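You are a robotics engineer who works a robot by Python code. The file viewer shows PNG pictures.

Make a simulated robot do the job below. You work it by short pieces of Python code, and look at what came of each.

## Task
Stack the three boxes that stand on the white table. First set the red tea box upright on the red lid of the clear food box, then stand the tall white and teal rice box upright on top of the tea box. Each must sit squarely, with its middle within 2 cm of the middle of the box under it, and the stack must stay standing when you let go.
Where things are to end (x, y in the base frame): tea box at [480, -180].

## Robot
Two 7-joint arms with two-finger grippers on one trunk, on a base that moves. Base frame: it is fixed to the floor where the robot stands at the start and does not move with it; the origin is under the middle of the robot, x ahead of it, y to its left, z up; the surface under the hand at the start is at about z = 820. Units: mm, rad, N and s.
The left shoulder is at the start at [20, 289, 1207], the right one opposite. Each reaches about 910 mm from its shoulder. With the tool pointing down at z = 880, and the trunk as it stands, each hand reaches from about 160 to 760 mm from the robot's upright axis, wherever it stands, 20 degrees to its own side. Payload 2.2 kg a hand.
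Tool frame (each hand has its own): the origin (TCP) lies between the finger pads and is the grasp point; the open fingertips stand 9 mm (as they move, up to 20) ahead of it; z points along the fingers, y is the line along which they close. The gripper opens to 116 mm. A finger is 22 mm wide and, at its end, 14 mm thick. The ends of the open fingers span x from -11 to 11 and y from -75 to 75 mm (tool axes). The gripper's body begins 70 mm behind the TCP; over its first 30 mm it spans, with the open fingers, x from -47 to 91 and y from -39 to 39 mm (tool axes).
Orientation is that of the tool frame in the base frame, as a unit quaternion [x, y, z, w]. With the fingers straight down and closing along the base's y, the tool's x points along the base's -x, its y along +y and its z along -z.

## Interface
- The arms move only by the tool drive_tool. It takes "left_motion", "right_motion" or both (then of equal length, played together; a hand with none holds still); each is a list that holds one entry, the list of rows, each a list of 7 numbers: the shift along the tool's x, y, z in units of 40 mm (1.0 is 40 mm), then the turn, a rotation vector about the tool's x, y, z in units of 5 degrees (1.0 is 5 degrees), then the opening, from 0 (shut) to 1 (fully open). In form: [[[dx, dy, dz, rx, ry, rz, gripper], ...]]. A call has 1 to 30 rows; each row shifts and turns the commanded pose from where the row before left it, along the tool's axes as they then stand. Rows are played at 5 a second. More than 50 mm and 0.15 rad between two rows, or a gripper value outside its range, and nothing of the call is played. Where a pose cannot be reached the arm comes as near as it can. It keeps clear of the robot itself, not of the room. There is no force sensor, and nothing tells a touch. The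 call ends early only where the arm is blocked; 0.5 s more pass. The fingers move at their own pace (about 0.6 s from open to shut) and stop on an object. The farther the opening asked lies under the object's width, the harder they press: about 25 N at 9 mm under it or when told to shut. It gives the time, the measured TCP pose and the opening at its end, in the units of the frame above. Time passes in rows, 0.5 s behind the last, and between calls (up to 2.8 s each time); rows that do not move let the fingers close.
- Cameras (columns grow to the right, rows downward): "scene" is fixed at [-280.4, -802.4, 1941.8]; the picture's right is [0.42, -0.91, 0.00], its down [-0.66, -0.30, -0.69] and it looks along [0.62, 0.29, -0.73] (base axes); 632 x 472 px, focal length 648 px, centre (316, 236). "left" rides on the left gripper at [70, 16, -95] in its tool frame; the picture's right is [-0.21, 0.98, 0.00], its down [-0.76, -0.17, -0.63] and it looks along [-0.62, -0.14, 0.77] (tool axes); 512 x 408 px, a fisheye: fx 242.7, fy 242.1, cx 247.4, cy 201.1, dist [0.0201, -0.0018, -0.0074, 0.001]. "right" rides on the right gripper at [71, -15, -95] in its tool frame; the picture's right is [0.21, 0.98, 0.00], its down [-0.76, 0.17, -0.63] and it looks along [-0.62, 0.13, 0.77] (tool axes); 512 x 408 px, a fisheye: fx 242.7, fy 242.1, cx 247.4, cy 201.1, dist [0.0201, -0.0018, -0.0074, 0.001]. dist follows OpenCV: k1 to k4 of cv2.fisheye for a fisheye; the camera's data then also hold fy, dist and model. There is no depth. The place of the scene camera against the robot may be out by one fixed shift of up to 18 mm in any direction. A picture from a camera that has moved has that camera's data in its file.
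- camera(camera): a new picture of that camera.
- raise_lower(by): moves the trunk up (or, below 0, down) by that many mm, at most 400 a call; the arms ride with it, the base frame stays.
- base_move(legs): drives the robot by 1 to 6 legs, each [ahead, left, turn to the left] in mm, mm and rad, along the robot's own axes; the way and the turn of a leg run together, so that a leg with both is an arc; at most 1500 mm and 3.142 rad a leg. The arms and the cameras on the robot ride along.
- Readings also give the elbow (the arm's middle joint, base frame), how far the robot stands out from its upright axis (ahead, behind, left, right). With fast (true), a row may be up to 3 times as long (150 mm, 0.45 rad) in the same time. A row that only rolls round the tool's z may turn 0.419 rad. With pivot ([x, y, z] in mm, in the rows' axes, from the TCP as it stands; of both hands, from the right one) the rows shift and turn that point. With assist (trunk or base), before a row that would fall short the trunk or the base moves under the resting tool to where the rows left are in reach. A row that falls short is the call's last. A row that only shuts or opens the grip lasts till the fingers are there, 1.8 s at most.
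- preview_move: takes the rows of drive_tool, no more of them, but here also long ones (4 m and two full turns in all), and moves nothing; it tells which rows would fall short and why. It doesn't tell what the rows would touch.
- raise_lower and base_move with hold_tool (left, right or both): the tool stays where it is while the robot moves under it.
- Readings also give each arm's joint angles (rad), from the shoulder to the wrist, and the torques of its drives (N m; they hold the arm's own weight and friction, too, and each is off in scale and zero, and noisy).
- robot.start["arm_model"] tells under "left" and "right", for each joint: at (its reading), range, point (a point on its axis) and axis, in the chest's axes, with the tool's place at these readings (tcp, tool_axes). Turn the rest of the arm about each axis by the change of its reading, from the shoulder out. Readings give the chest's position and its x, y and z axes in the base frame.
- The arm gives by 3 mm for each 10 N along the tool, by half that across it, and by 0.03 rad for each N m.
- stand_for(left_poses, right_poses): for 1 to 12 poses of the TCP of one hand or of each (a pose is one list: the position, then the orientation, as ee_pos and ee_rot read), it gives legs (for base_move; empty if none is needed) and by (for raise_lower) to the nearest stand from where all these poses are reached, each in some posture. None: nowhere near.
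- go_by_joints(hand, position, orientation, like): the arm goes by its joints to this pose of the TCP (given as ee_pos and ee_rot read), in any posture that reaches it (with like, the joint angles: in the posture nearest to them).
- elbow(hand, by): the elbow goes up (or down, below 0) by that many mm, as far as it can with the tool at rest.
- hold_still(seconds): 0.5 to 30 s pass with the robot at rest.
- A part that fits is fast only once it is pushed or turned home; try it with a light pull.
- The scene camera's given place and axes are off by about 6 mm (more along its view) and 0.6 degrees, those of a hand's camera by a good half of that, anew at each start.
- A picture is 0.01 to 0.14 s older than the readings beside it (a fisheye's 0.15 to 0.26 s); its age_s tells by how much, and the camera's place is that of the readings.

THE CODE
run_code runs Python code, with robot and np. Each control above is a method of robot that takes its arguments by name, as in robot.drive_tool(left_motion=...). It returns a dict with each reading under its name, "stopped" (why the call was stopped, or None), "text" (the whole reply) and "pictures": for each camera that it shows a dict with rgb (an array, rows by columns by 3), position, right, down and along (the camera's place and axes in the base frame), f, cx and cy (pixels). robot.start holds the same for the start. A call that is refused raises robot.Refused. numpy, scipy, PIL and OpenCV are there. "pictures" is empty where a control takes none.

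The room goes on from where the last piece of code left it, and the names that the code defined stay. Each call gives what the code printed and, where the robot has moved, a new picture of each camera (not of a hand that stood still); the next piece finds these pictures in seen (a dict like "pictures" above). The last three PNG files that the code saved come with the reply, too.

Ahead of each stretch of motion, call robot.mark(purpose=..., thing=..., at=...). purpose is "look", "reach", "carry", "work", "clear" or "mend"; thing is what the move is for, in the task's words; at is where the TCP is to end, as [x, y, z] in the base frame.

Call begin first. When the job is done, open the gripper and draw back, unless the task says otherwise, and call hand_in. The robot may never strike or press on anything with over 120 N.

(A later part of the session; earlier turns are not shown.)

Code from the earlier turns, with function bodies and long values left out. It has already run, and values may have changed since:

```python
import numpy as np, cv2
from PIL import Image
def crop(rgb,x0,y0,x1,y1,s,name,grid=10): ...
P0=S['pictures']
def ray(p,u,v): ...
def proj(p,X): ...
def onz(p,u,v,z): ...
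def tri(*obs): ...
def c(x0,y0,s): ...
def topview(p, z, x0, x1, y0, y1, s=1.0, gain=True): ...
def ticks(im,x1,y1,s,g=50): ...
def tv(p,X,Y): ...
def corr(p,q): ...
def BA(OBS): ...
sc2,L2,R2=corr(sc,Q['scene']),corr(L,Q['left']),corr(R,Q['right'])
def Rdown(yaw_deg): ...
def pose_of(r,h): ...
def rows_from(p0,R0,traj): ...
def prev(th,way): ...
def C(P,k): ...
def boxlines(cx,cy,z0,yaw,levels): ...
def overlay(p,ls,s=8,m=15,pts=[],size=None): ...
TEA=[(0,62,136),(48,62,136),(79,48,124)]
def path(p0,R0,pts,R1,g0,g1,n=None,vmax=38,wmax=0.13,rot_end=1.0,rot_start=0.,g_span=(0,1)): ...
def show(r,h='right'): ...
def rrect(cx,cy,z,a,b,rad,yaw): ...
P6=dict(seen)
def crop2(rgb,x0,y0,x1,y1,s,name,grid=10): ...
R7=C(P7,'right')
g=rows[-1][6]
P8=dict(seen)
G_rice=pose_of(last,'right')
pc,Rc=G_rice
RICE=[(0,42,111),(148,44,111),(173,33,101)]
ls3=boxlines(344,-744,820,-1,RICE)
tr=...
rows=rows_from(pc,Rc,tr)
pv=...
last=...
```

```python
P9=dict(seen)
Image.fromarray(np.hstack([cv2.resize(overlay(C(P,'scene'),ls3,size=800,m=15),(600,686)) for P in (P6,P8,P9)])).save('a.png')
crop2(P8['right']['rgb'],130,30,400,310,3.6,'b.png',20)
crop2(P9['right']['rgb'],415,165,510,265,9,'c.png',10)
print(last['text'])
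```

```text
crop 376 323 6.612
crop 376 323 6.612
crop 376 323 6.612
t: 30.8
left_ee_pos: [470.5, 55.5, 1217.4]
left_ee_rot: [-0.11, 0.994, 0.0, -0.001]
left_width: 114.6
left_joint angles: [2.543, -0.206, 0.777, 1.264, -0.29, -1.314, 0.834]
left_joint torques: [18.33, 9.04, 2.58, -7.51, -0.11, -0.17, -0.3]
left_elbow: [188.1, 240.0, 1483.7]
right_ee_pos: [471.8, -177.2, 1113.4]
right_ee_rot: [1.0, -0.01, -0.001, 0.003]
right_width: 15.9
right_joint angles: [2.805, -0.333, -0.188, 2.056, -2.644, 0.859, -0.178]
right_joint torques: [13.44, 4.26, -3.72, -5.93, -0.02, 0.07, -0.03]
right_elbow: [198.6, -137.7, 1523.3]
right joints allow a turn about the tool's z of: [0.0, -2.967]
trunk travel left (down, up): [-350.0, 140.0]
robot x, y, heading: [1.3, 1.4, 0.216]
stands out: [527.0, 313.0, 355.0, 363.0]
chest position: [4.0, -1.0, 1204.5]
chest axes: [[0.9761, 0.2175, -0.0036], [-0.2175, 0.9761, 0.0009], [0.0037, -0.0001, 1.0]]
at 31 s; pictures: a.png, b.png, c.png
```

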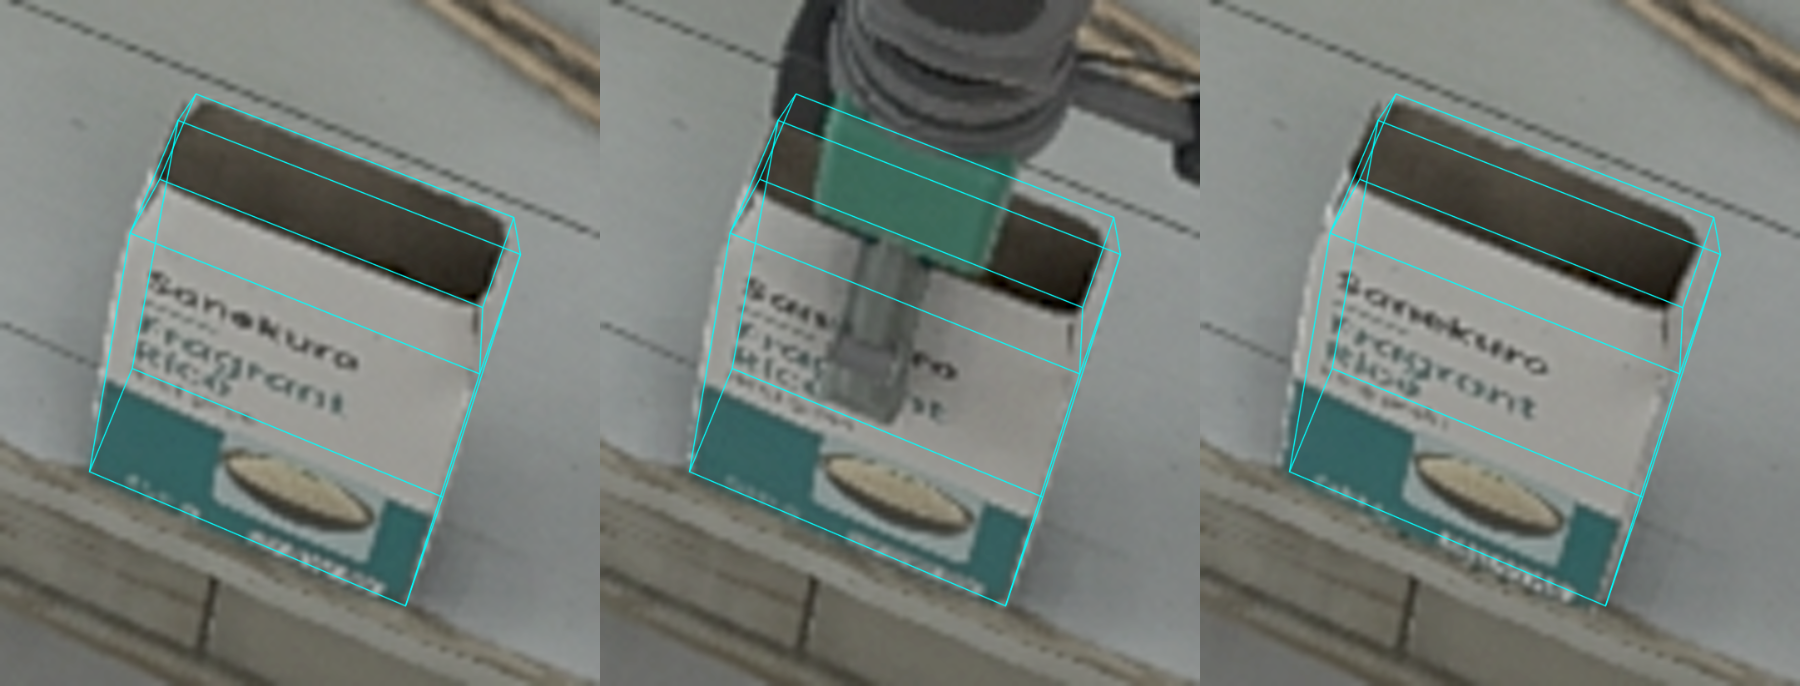

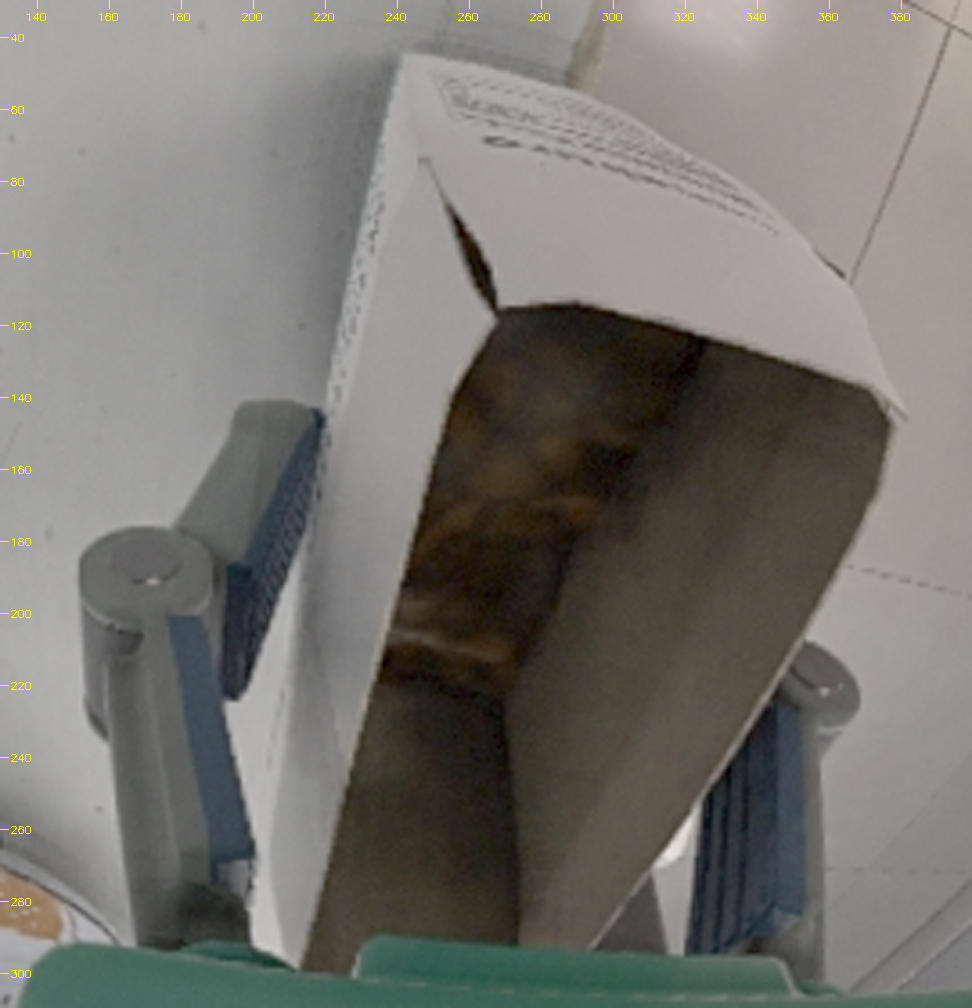

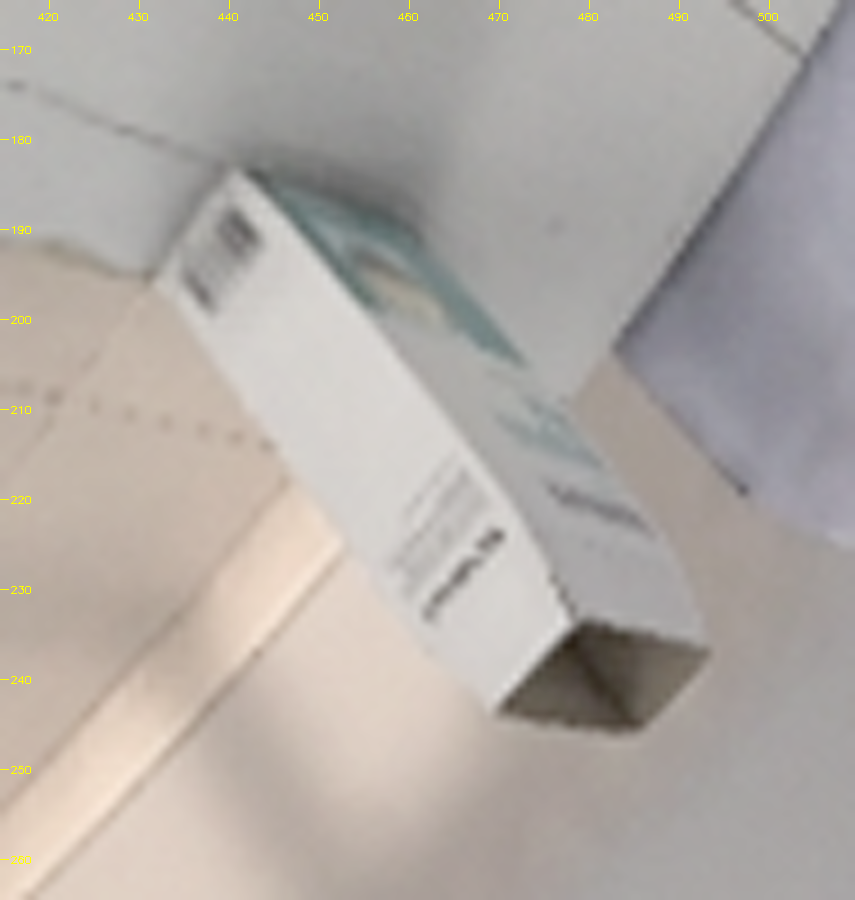

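```python
def gray(p): return cv2.cvtColor(np.ascontiguousarray(p['rgb']),cv2.COLOR_RGB2GRAY).astype(np.float32)
def track(pa,pb,u,v,h=8,s=8,m=6):
    A=cv2.resize(gray(pa)[v-h:v+h+1,u-h:u+h+1],None,fx=s,fy=s,interpolation=cv2.INTER_CUBIC)
    B=cv2.resize(gray(pb)[v-h-m:v+h+m+1,u-h-m:u+h+m+1],None,fx=s,fy=s,interpolation=cv2.INTER_CUBIC)
    r=cv2.matchTemplate(B,A,cv2.TM_CCOEFF_NORMED);j,i=np.unravel_index(r.argmax(),r.shape)
    return i/s-m,j/s-m,r.max()
for (u,v,z) in ((405,354,993),(462,375,993),(464,363,993),(408,378,940),(416,403,870),(446,412,870)):
    for nm,P in (('grip',P8),('now',P9)):
        du,dv,q_=track(P6['scene'],P['scene'],u,v,h=6)
        print(nm,u,v,z,round(float(q_),2),onz(sc2,u+du,v+dv,z)-onz(sc2,u,v,z))
# stack unchanged?
print(track(P6['scene'],P9['scene'],210,240),track(P0['scene'],P9['scene'],210,272))
```

```text
grip 405 354 993 0.98 [-4. -0.  0.]
now 405 354 993 0.98 [-1.3  2.2  0. ]
grip 462 375 993 0.99 [-3.8 -0.   0. ]
now 462 375 993 0.99 [-2.8  2.4  0. ]
grip 464 363 993 0.97 [-3.5 -0.3 -0. ]
now 464 363 993 0.97 [-2.9  1.8  0. ]
grip 408 378 940 0.81 [-2.5  0.3  0. ]
now 408 378 940 0.91 [-1.5  2.7  0. ]
grip 416 403 870 0.97 [-1.2 -0.4  0. ]
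now 416 403 870 0.97 [-2.   2.6  0. ]
grip 446 412 870 0.99 [-1.3 -0.1  0. ]
now 446 412 870 0.99 [-2.9  2.3  0. ]
(np.float64(0.0), np.float64(0.0), np.float32(0.9737875)) (np.float64(-0.125), np.float64(0.0), np.float32(0.9463608))
at 31 s; pictures: none, as the robot has not moved
```

```python
pc,Rc=pose_of(last,'right')
tr=path(pc,Rc,[[465,-400,1110],[372,-675,1070],[343.3,-742.3,1022]],Rdown(88.3),0.75,0.75,vmax=45,rot_end=0.9)
rows=rows_from(pc,Rc,tr);print(len(rows))
pv=robot.preview_move(right_motion=[rows+rows_from(tr[-1][0],tr[-1][1],[([343.3,-742.3,934],Rdown(88.3),.3)])])['text'];print(pv)
if 'every row' in pv:
    robot.mark(purpose='mend',thing='white and teal rice box',at=[343.3,-742.3,934])
    last=robot.drive_tool(right_motion=[rows]);show(last)
    P10=dict(robot.camera(camera='right')['pictures']);R10=C(P10,'right')
    Image.fromarray(np.vstack([ticks(topview(p,993,300,390,-825,-665,5),390,-665,5,10) for p in (R7,R10)])).save('a.png')
```

```text
19
every row is in reach
t 35.2 stopped None pos [ 346.3 -740.7 1017. ] yaw,pitch,roll [88.7, -0.09, 0.4] w 85.4 elbow [328.3, -451.0, 1411.3]
q [2.391, 0.579, -1.309, 1.623, -2.372, 0.937, -0.016] tau [10.4, -12.51, -6.22, -4.52, -0.04, -0.01, -0.01] chest [4.0, -5.8, 1205.4]
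at 35 s; pictures: scene, right, a.png
```

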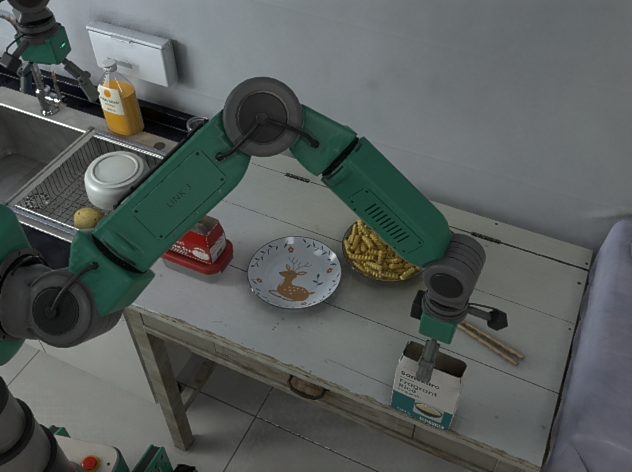

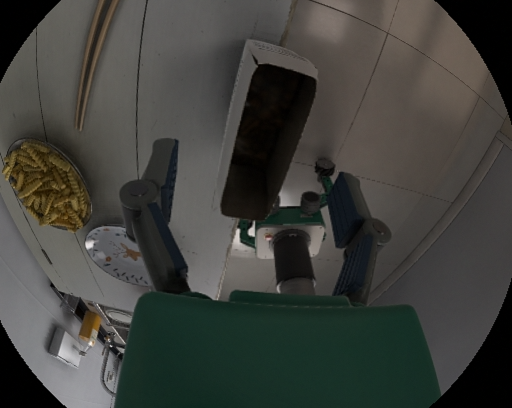

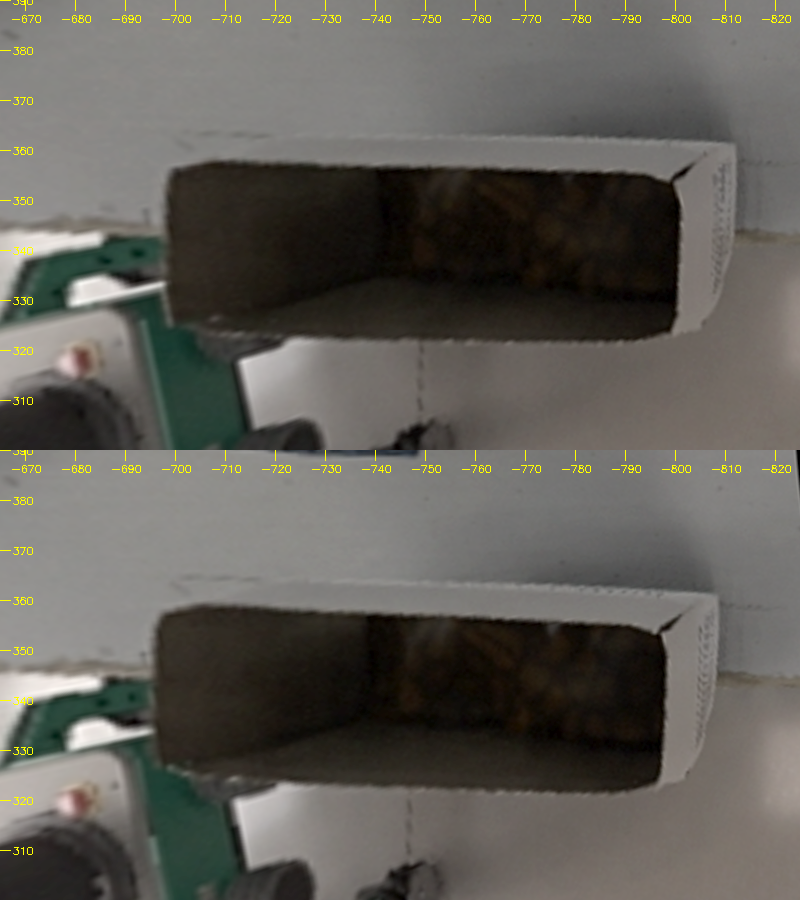

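```python
pc,Rc=pose_of(last,'right')
tr=path(pc,Rc,[[345.5,-742.5,934]],Rdown(88),0.75,0.75,n=5)
tr+=[(tr[-1][0],tr[-1][1],0.75),(tr[-1][0],tr[-1][1],0.),(tr[-1][0],tr[-1][1],0.)]
last=robot.drive_tool(right_motion=[rows_from(pc,Rc,tr)]);show(last)
```

```text
t 37.8 stopped None pos [ 346.2 -742.2  934.6] yaw,pitch,roll [87.73, 0.33, -0.16] w 46.2 elbow [337.0, -483.7, 1369.4]
q [2.293, 0.698, -1.166, 1.604, -2.318, 0.787, -0.028] tau [10.45, -11.62, -5.03, -5.15, 0.09, 0.45, -0.05] chest [3.8, -5.8, 1205.0]
at 38 s; pictures: scene, right
```

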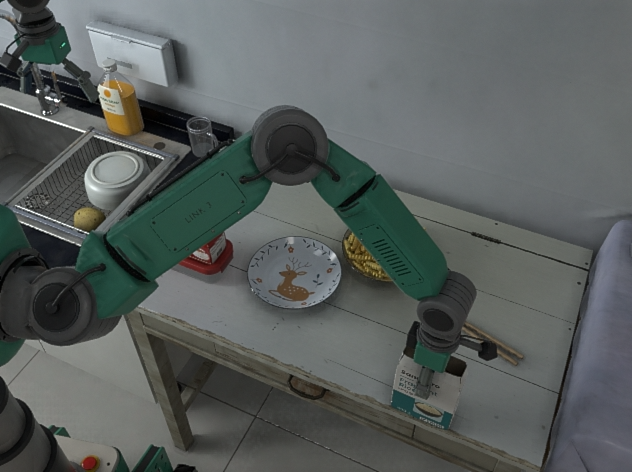

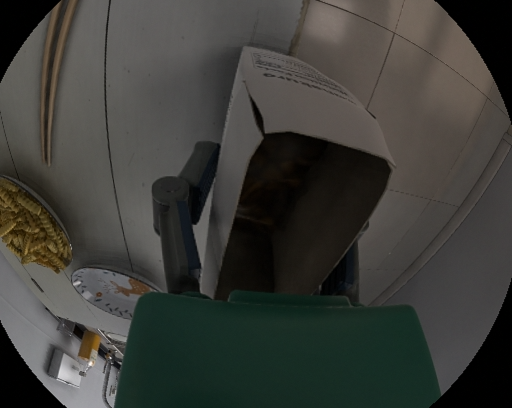

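```python
P11=dict(seen);G_rice=pose_of(last,'right');pc,Rc=G_rice
robot.mark(purpose='carry',thing='white and teal rice box',at=[472,-177,1083])
tr=path(pc,Rc,[pc+[2,0,18]],Rc,0,0,n=3)
last=robot.drive_tool(right_motion=[rows_from(pc,Rc,tr)]);show(last)
P12={k:robot.camera(camera=k)['pictures'][k] for k in('scene','right')}
Image.fromarray(np.hstack([cv2.resize(overlay(C(P,'scene'),ls3,size=800,m=15),(600,686)) for P in (P9,P11,P12)])).save('a.png')
d=np.stack([gray(P11['right']),gray(P12['right']),gray(P12['right'])],2)
crop(np.clip(d*1.4,0,255).astype(np.uint8),130,20,420,310,3,'b.png',20)
```

```text
t 38.9 stopped None pos [ 346.6 -743.4  953.4] yaw,pitch,roll [87.73, 0.24, -0.08] w 46.2 elbow [334.3, -475.0, 1383.0]
q [2.328, 0.672, -1.196, 1.614, -2.344, 0.81, -0.012] tau [11.03, -13.36, -6.62, -5.39, -0.08, 0.02, -0.06] chest [5.0, -5.6, 1205.7]
crop 376 323 6.612
crop 376 323 6.612
crop 376 323 6.612
at 39 s; pictures: scene, right, a.png, b.png
```

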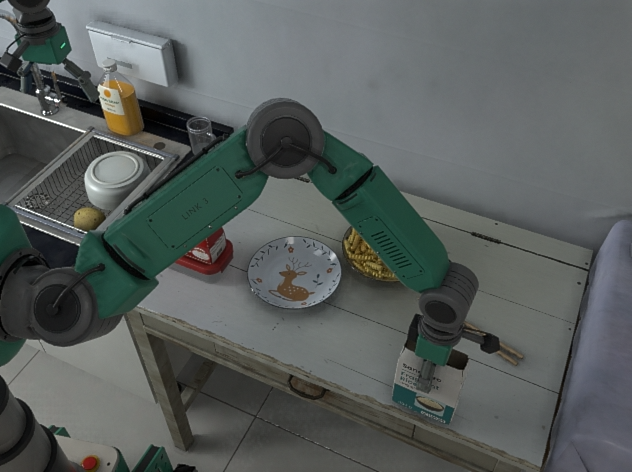

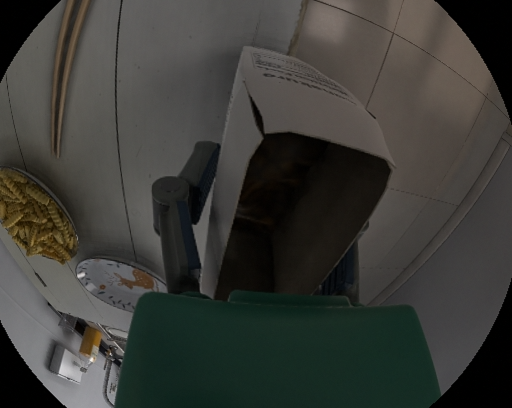

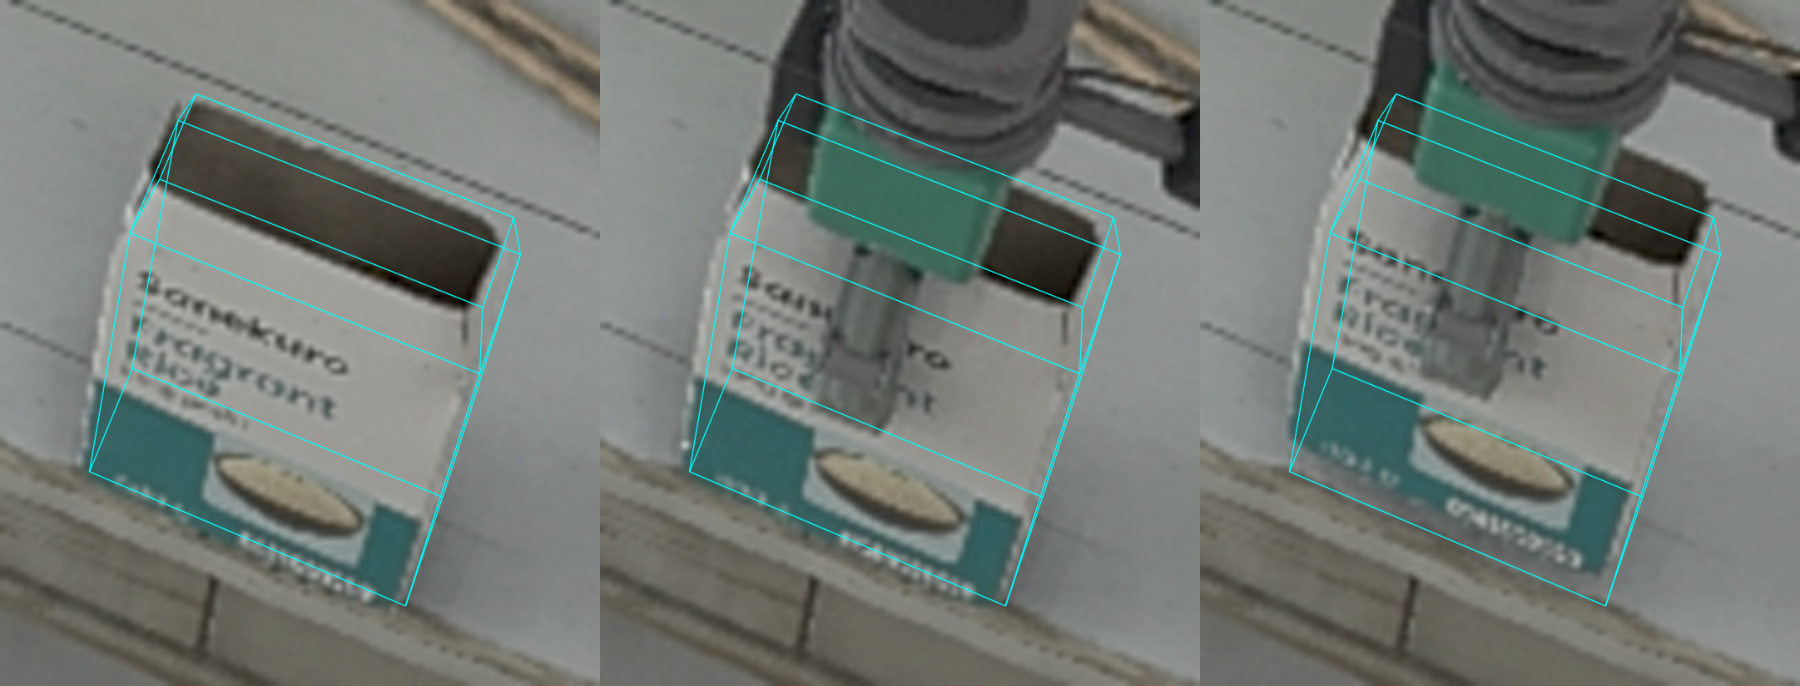

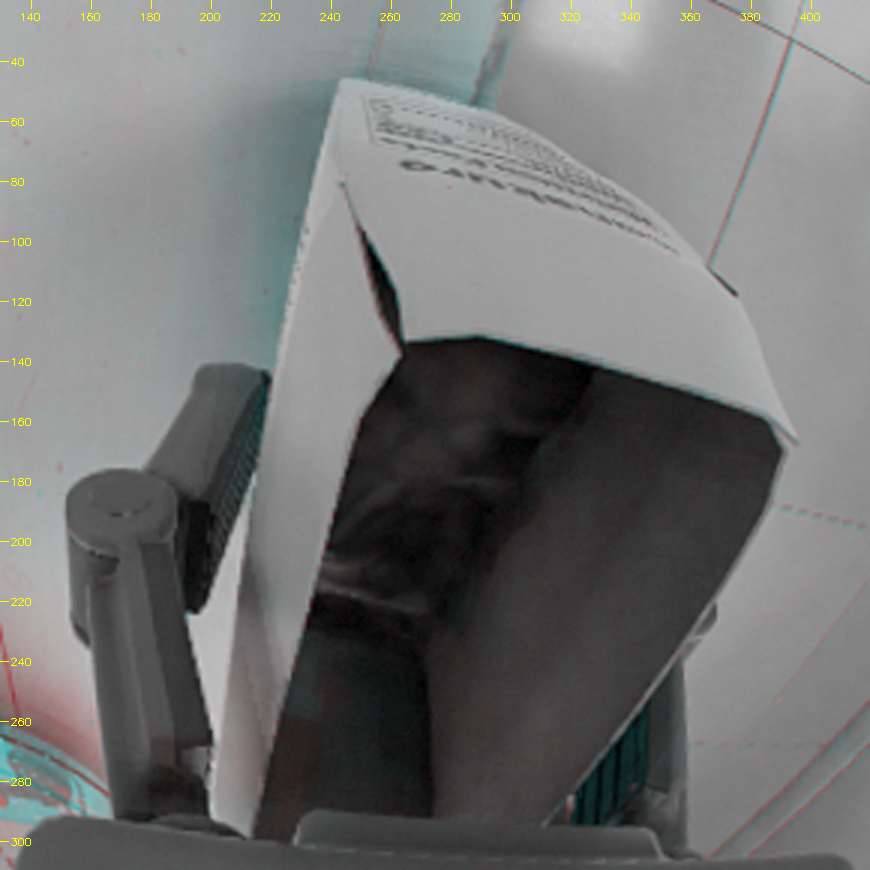

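```python
pc,Rc=pose_of(last,'right')
tr=path(pc,Rc,[[362,-722,998],[410,-620,1062],[480,-390,1108],[482,-230,1114],[472,-177,1101]],Rdown(179),0.,0.,vmax=34,rot_start=0.15,rot_end=0.92)
rows=rows_from(pc,Rc,tr);print(len(rows))
pv=robot.preview_move(right_motion=[rows+rows_from(tr[-1][0],tr[-1][1],[(p,Rdown(179),.3) for p in ([472,-177,1080],[472,-177,1190])])])['text'];print(pv)
if 'every row' in pv:
    last=robot.drive_tool(right_motion=[rows]);show(last)
    PL=robot.camera(camera='left')['pictures']
    crop(PL['left']['rgb'],0,20,200,190,5,'a.png')
```

```text
27
every row is in reach
t 44.7 stopped None pos [ 471.  -175.9 1101.7] yaw,pitch,roll [179.2, -0.11, -0.12] w 46.2 elbow [199.1, -135.9, 1523.9]
q [2.791, -0.33, -0.176, 2.075, -2.634, 0.819, -0.188] tau [16.5, 4.59, -4.47, -6.53, -0.05, 0.09, -0.06] chest [5.7, -0.6, 1205.7]
at 45 s; pictures: scene, right, a.png
```

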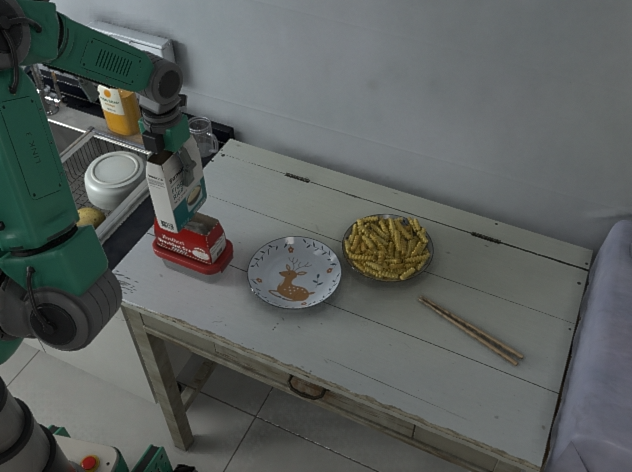

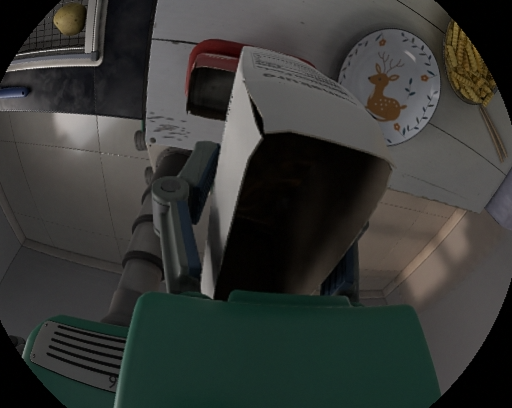

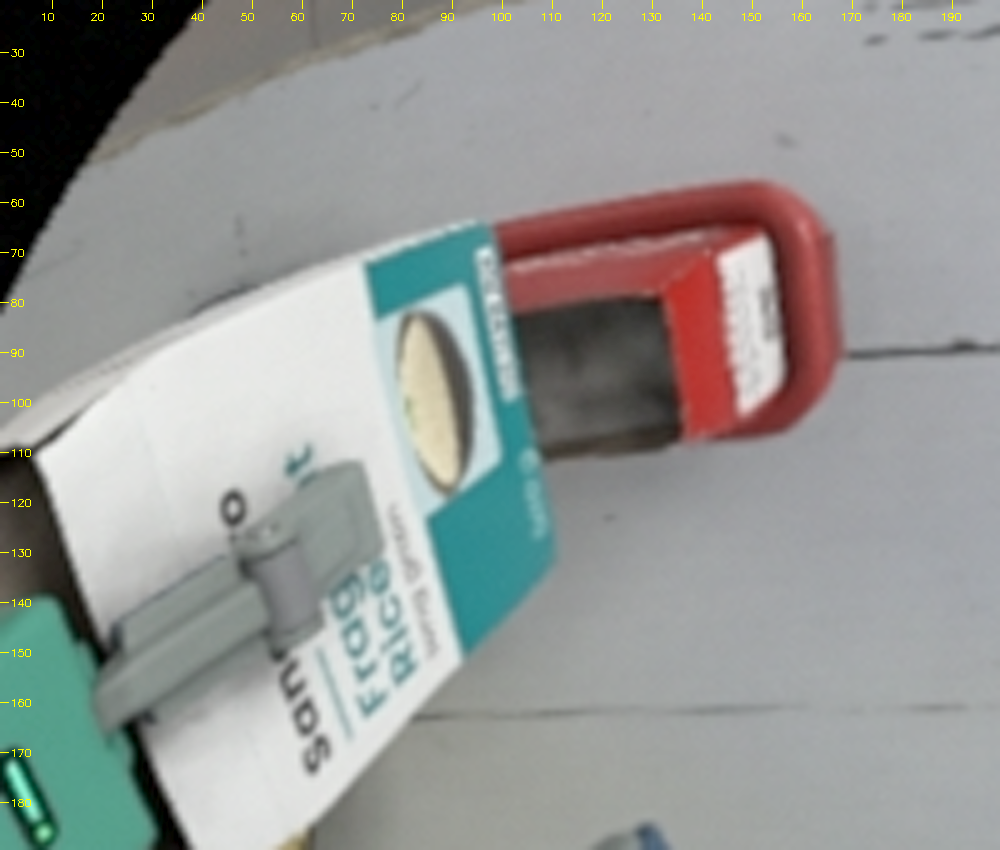

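```python
P13=dict(seen);P13['left']=PL['left']
pc,Rc=pose_of(last,'right')
ls4=boxlines(pc[0],pc[1],pc[2]-114.6,89.2,RICE)+boxlines(472,-175.5,888.5,-1,TEA)
Image.fromarray(overlay(C(P13,'scene'),ls4,size=1000,m=15)).save('a.png')
Image.fromarray(overlay(C(P13,'left'),ls4,size=1000,m=10)).save('b.png')
crop(P13['scene']['rgb'],135,130,245,290,6.5,'c.png')
```

```text
crop 131 112 5.988
crop 0 53 6.024
at 45 s; pictures: a.png, b.png, c.png
```

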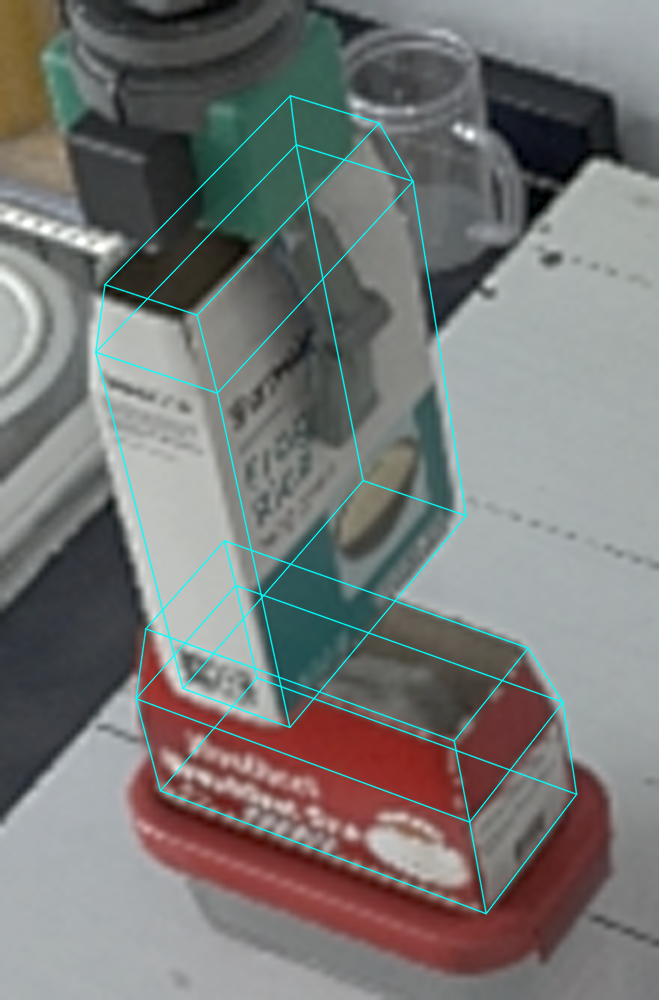

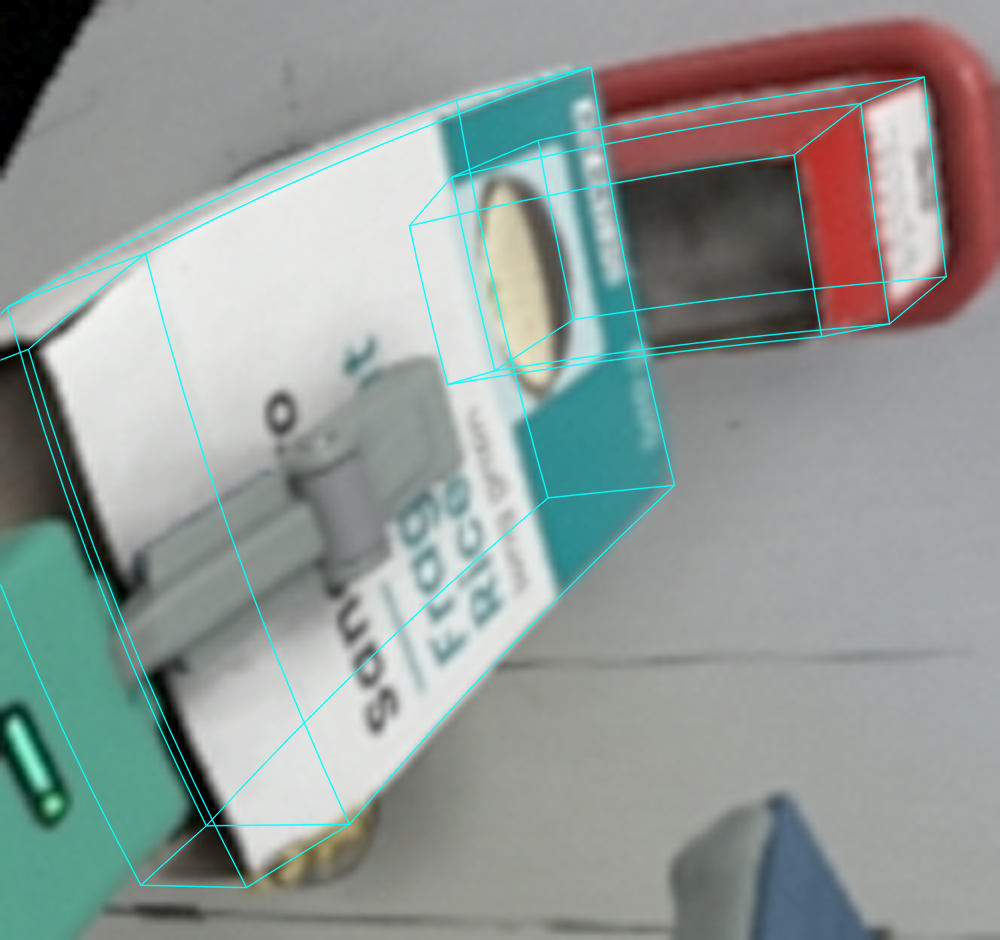

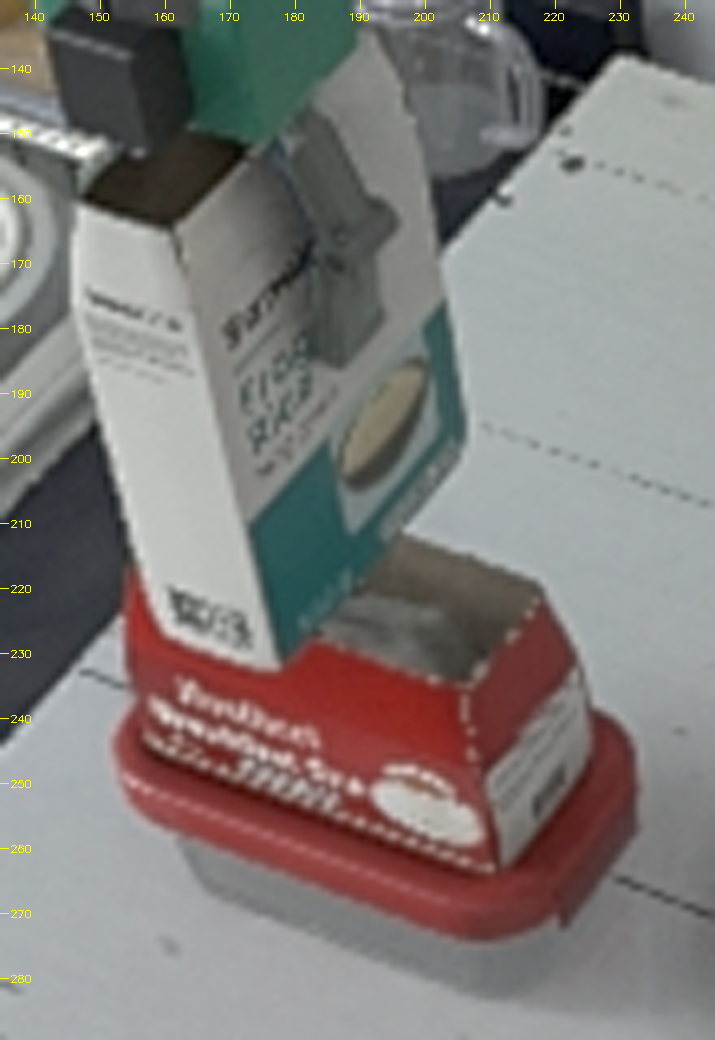

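```python
tr=path(pc,Rc,[[472.5,-176.5,1080]],Rdown(179),0.,0.,n=6)
last=robot.drive_tool(right_motion=[rows_from(pc,Rc,tr)]);show(last)
P14={k:robot.camera(camera=k)['pictures'][k] for k in('scene','right','left')}
crop(P14['left']['rgb'],40,40,180,160,7,'a.png')
crop(P14['scene']['rgb'],135,130,245,290,6.5,'b.png')
d=np.stack([gray(P13['right']),gray(P14['right']),gray(P14['right'])],2)
crop(np.clip(d*1.4,0,255).astype(np.uint8),130,20,420,310,3,'c.png',20)
```

```text
t 46.1 stopped None pos [ 471.9 -175.7 1080.6] yaw,pitch,roll [179.2, 0.12, -0.11] w 46.2 elbow [216.3, -140.6, 1516.3]
q [2.745, -0.305, -0.161, 2.086, -2.635, 0.756, -0.183] tau [16.15, 3.27, -3.67, -6.28, 0.04, -0.24, 0.01] chest [4.3, -0.7, 1206.3]
at 46 s; pictures: scene, right, a.png, b.png, c.png
```

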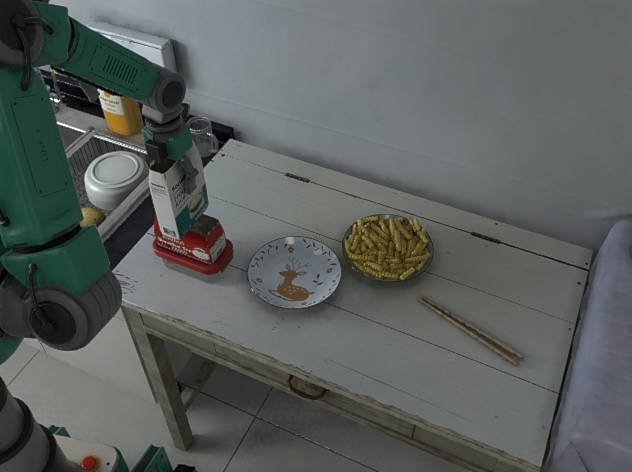

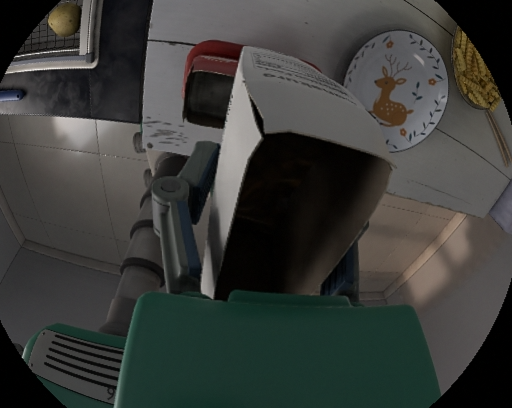

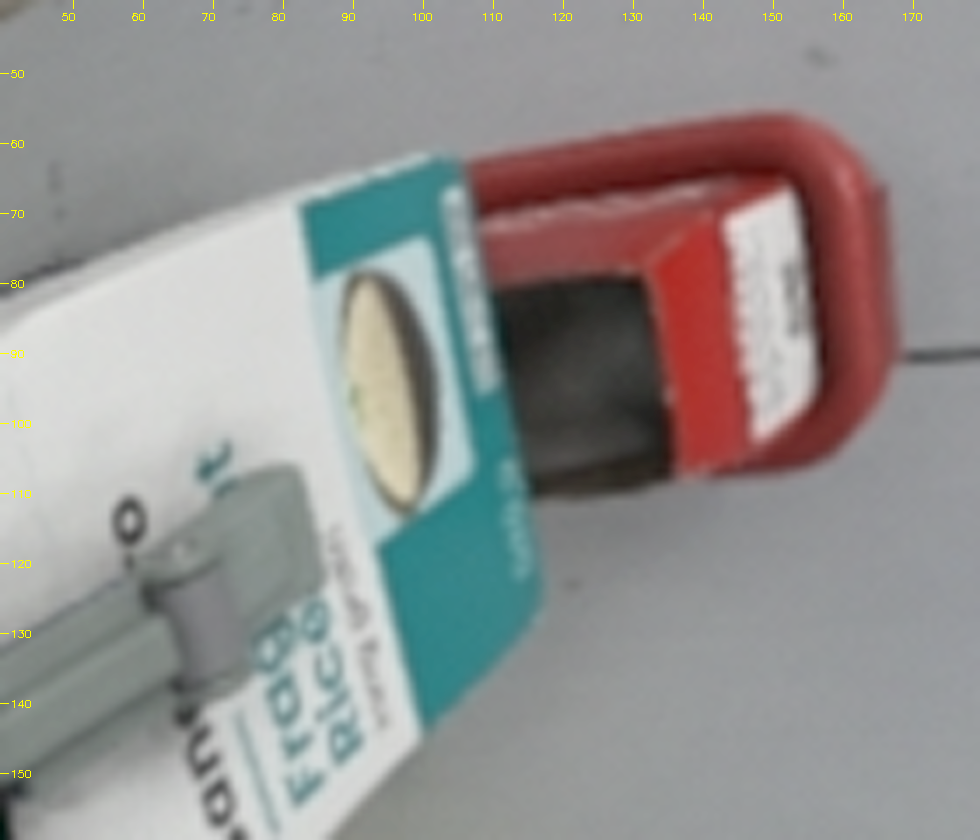

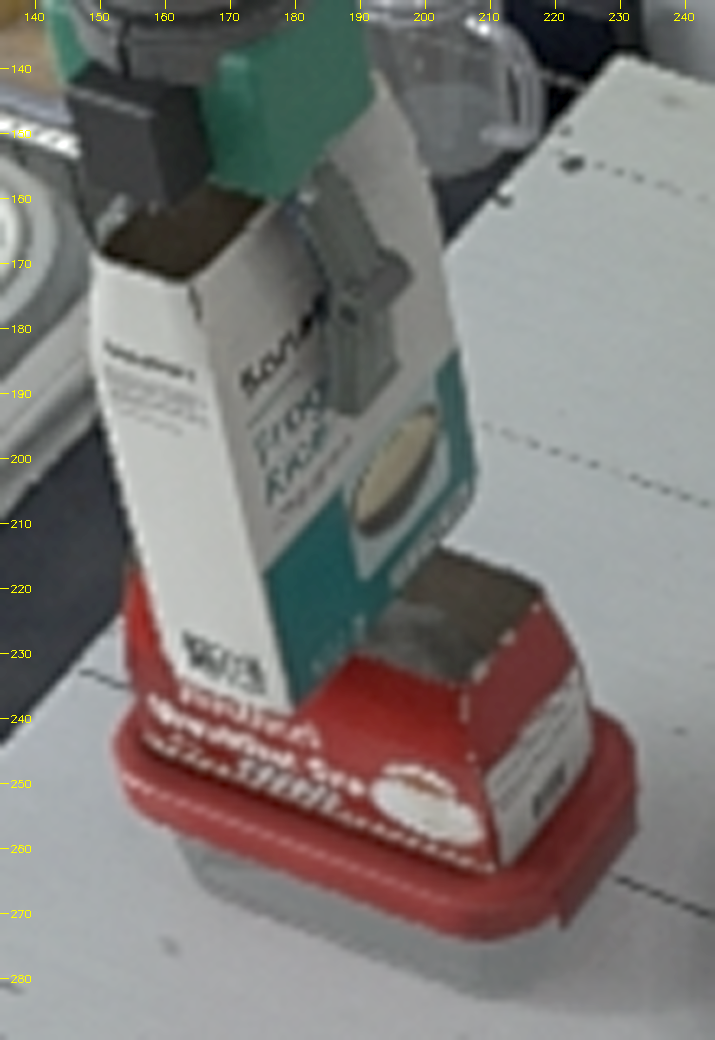

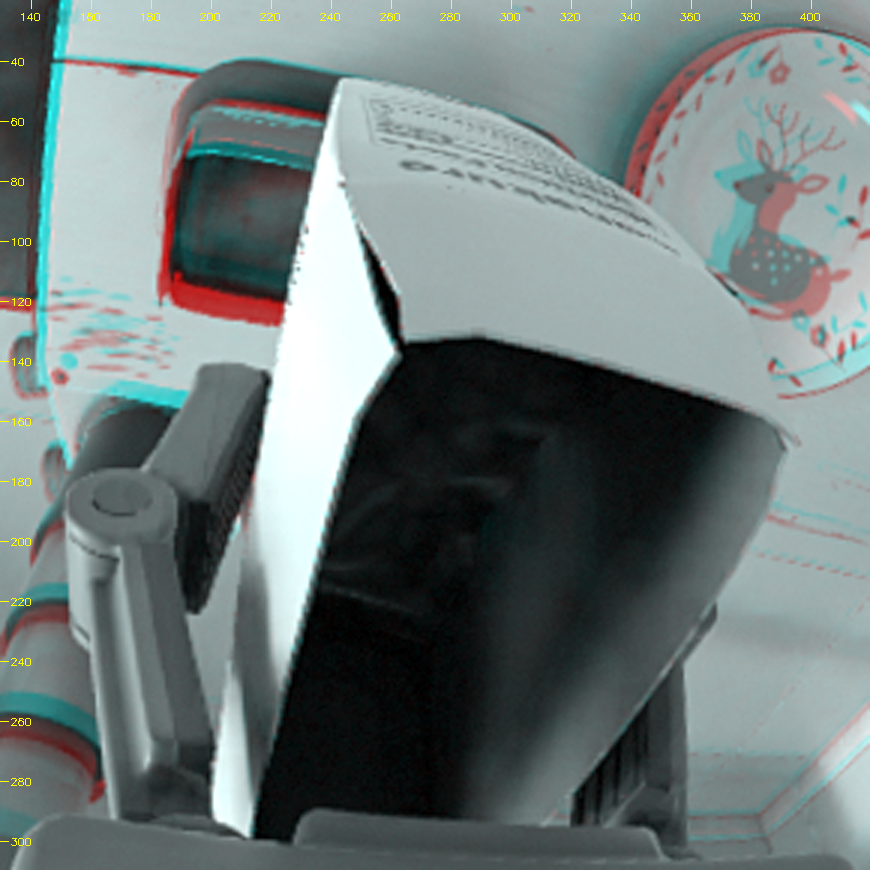

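```python
pc,Rc=pose_of(last,'right')
tr=path(pc,Rc,[pc+[0,0,-3.5]],Rc,0.,0.,n=2)
last=robot.drive_tool(right_motion=[rows_from(pc,Rc,tr)]);show(last)
P15={k:robot.camera(camera=k)['pictures'][k] for k in('scene','right','left')}
for (u,v) in ((107,75),(113,115),(95,95),(75,115),(138,95),(150,85)): print('left',u,v,np.round(track(P14['left'],P15['left'],u,v,h=7),2).tolist())
for (u,v) in ((168,232),(195,202),(208,235),(195,175)): print('scene',u,v,np.round(track(P14['scene'],P15['scene'],u,v,h=6),2).tolist())
for (u,v) in ((263,135),(265,65),(388,162)): print('right',u,v,np.round(track(P14['right'],P15['right'],u,v,h=10),2).tolist())
```

```text
t 46.8 stopped None pos [ 472.1 -176.1 1080.1] yaw,pitch,roll [179.2, -0.11, -0.0] w 46.2 elbow [217.1, -143.3, 1518.5]
q [2.744, -0.3, -0.161, 2.087, -2.634, 0.75, -0.188] tau [12.9, 4.09, -3.1, -4.65, -0.01, -0.16, -0.06] chest [3.8, -0.2, 1206.4]
left 107 75 [0.5, 0.25, 0.99]
left 113 115 [0.5, 0.25, 0.99]
left 95 95 [0.5, 0.62, 1.0]
left 75 115 [0.5, 0.5, 0.97]
left 138 95 [0.0, -0.62, 0.97]
left 150 85 [0.12, -0.12, 1.0]
scene 168 232 [0.0, -0.12, 0.95]
scene 195 202 [0.0, 0.38, 0.99]
scene 208 235 [0.12, 0.0, 0.84]
scene 195 175 [0.38, 0.38, 0.99]
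right 263 135 [0.12, -0.25, 1.0]
right 265 65 [0.12, 0.0, 0.99]
right 388 162 [0.38, 0.38, 0.98]
at 47 s; pictures: scene
```

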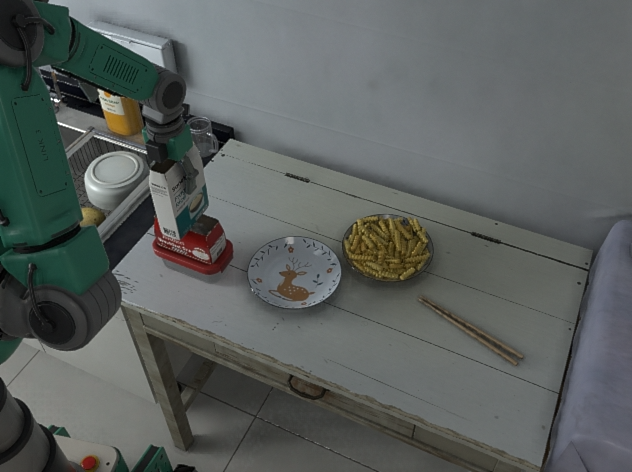

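```python
pc,Rc=pose_of(last,'right')
robot.mark(purpose='clear',thing='white and teal rice box',at=[472,-200,1200])
last=robot.drive_tool(right_motion=[[[0,0,-1.5/40,0,0,0,0.53],[0,0,0,0,0,0,0.53],[0,0,0,0,0,0,0.53]]]);show(last)
P16={k:robot.camera(camera=k)['pictures'][k] for k in('scene','right','left')}
for (u,v) in ((107,75),(113,115),(95,95),(20,105),(138,95),(150,85)): print('left',u,v,np.round(track(P15['left'],P16['left'],u,v,h=7),2).tolist())
for (u,v) in ((168,232),(195,202),(208,235),(163,172)): print('scene',u,v,np.round(track(P15['scene'],P16['scene'],u,v,h=6),2).tolist())
crop(P16['left']['rgb'],0,20,200,190,5,'a.png')
crop(P16['scene']['rgb'],135,130,245,290,6.5,'b.png')
d=np.stack([gray(P15['right']),gray(P16['right']),gray(P16['right'])],2)
crop(np.clip(d*1.4,0,255).astype(np.uint8),130,20,420,310,3,'c.png',20)
```

```text
t 47.5 stopped None pos [ 471.4 -175.7 1078.2] yaw,pitch,roll [179.2, 0.0, -0.0] w 60.0 elbow [222.8, -142.9, 1515.7]
q [2.742, -0.3, -0.159, 2.089, -2.632, 0.745, -0.19] tau [15.21, 4.39, -3.01, -4.95, -0.02, -0.01, -0.1] chest [4.1, -0.3, 1206.3]
left 107 75 [-0.25, 0.0, 1.0]
left 113 115 [-0.12, 0.12, 1.0]
left 95 95 [-0.25, 0.0, 1.0]
left 20 105 [-0.5, 0.12, 1.0]
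left 138 95 [0.0, 0.88, 0.97]
left 150 85 [0.0, 0.38, 1.0]
scene 168 232 [0.0, -0.12, 0.99]
scene 195 202 [-0.12, 0.12, 0.99]
scene 208 235 [-0.12, 0.0, 0.85]
scene 163 172 [0.0, -0.12, 1.0]
at 48 s; pictures: scene, right, a.png, b.png, c.png
```

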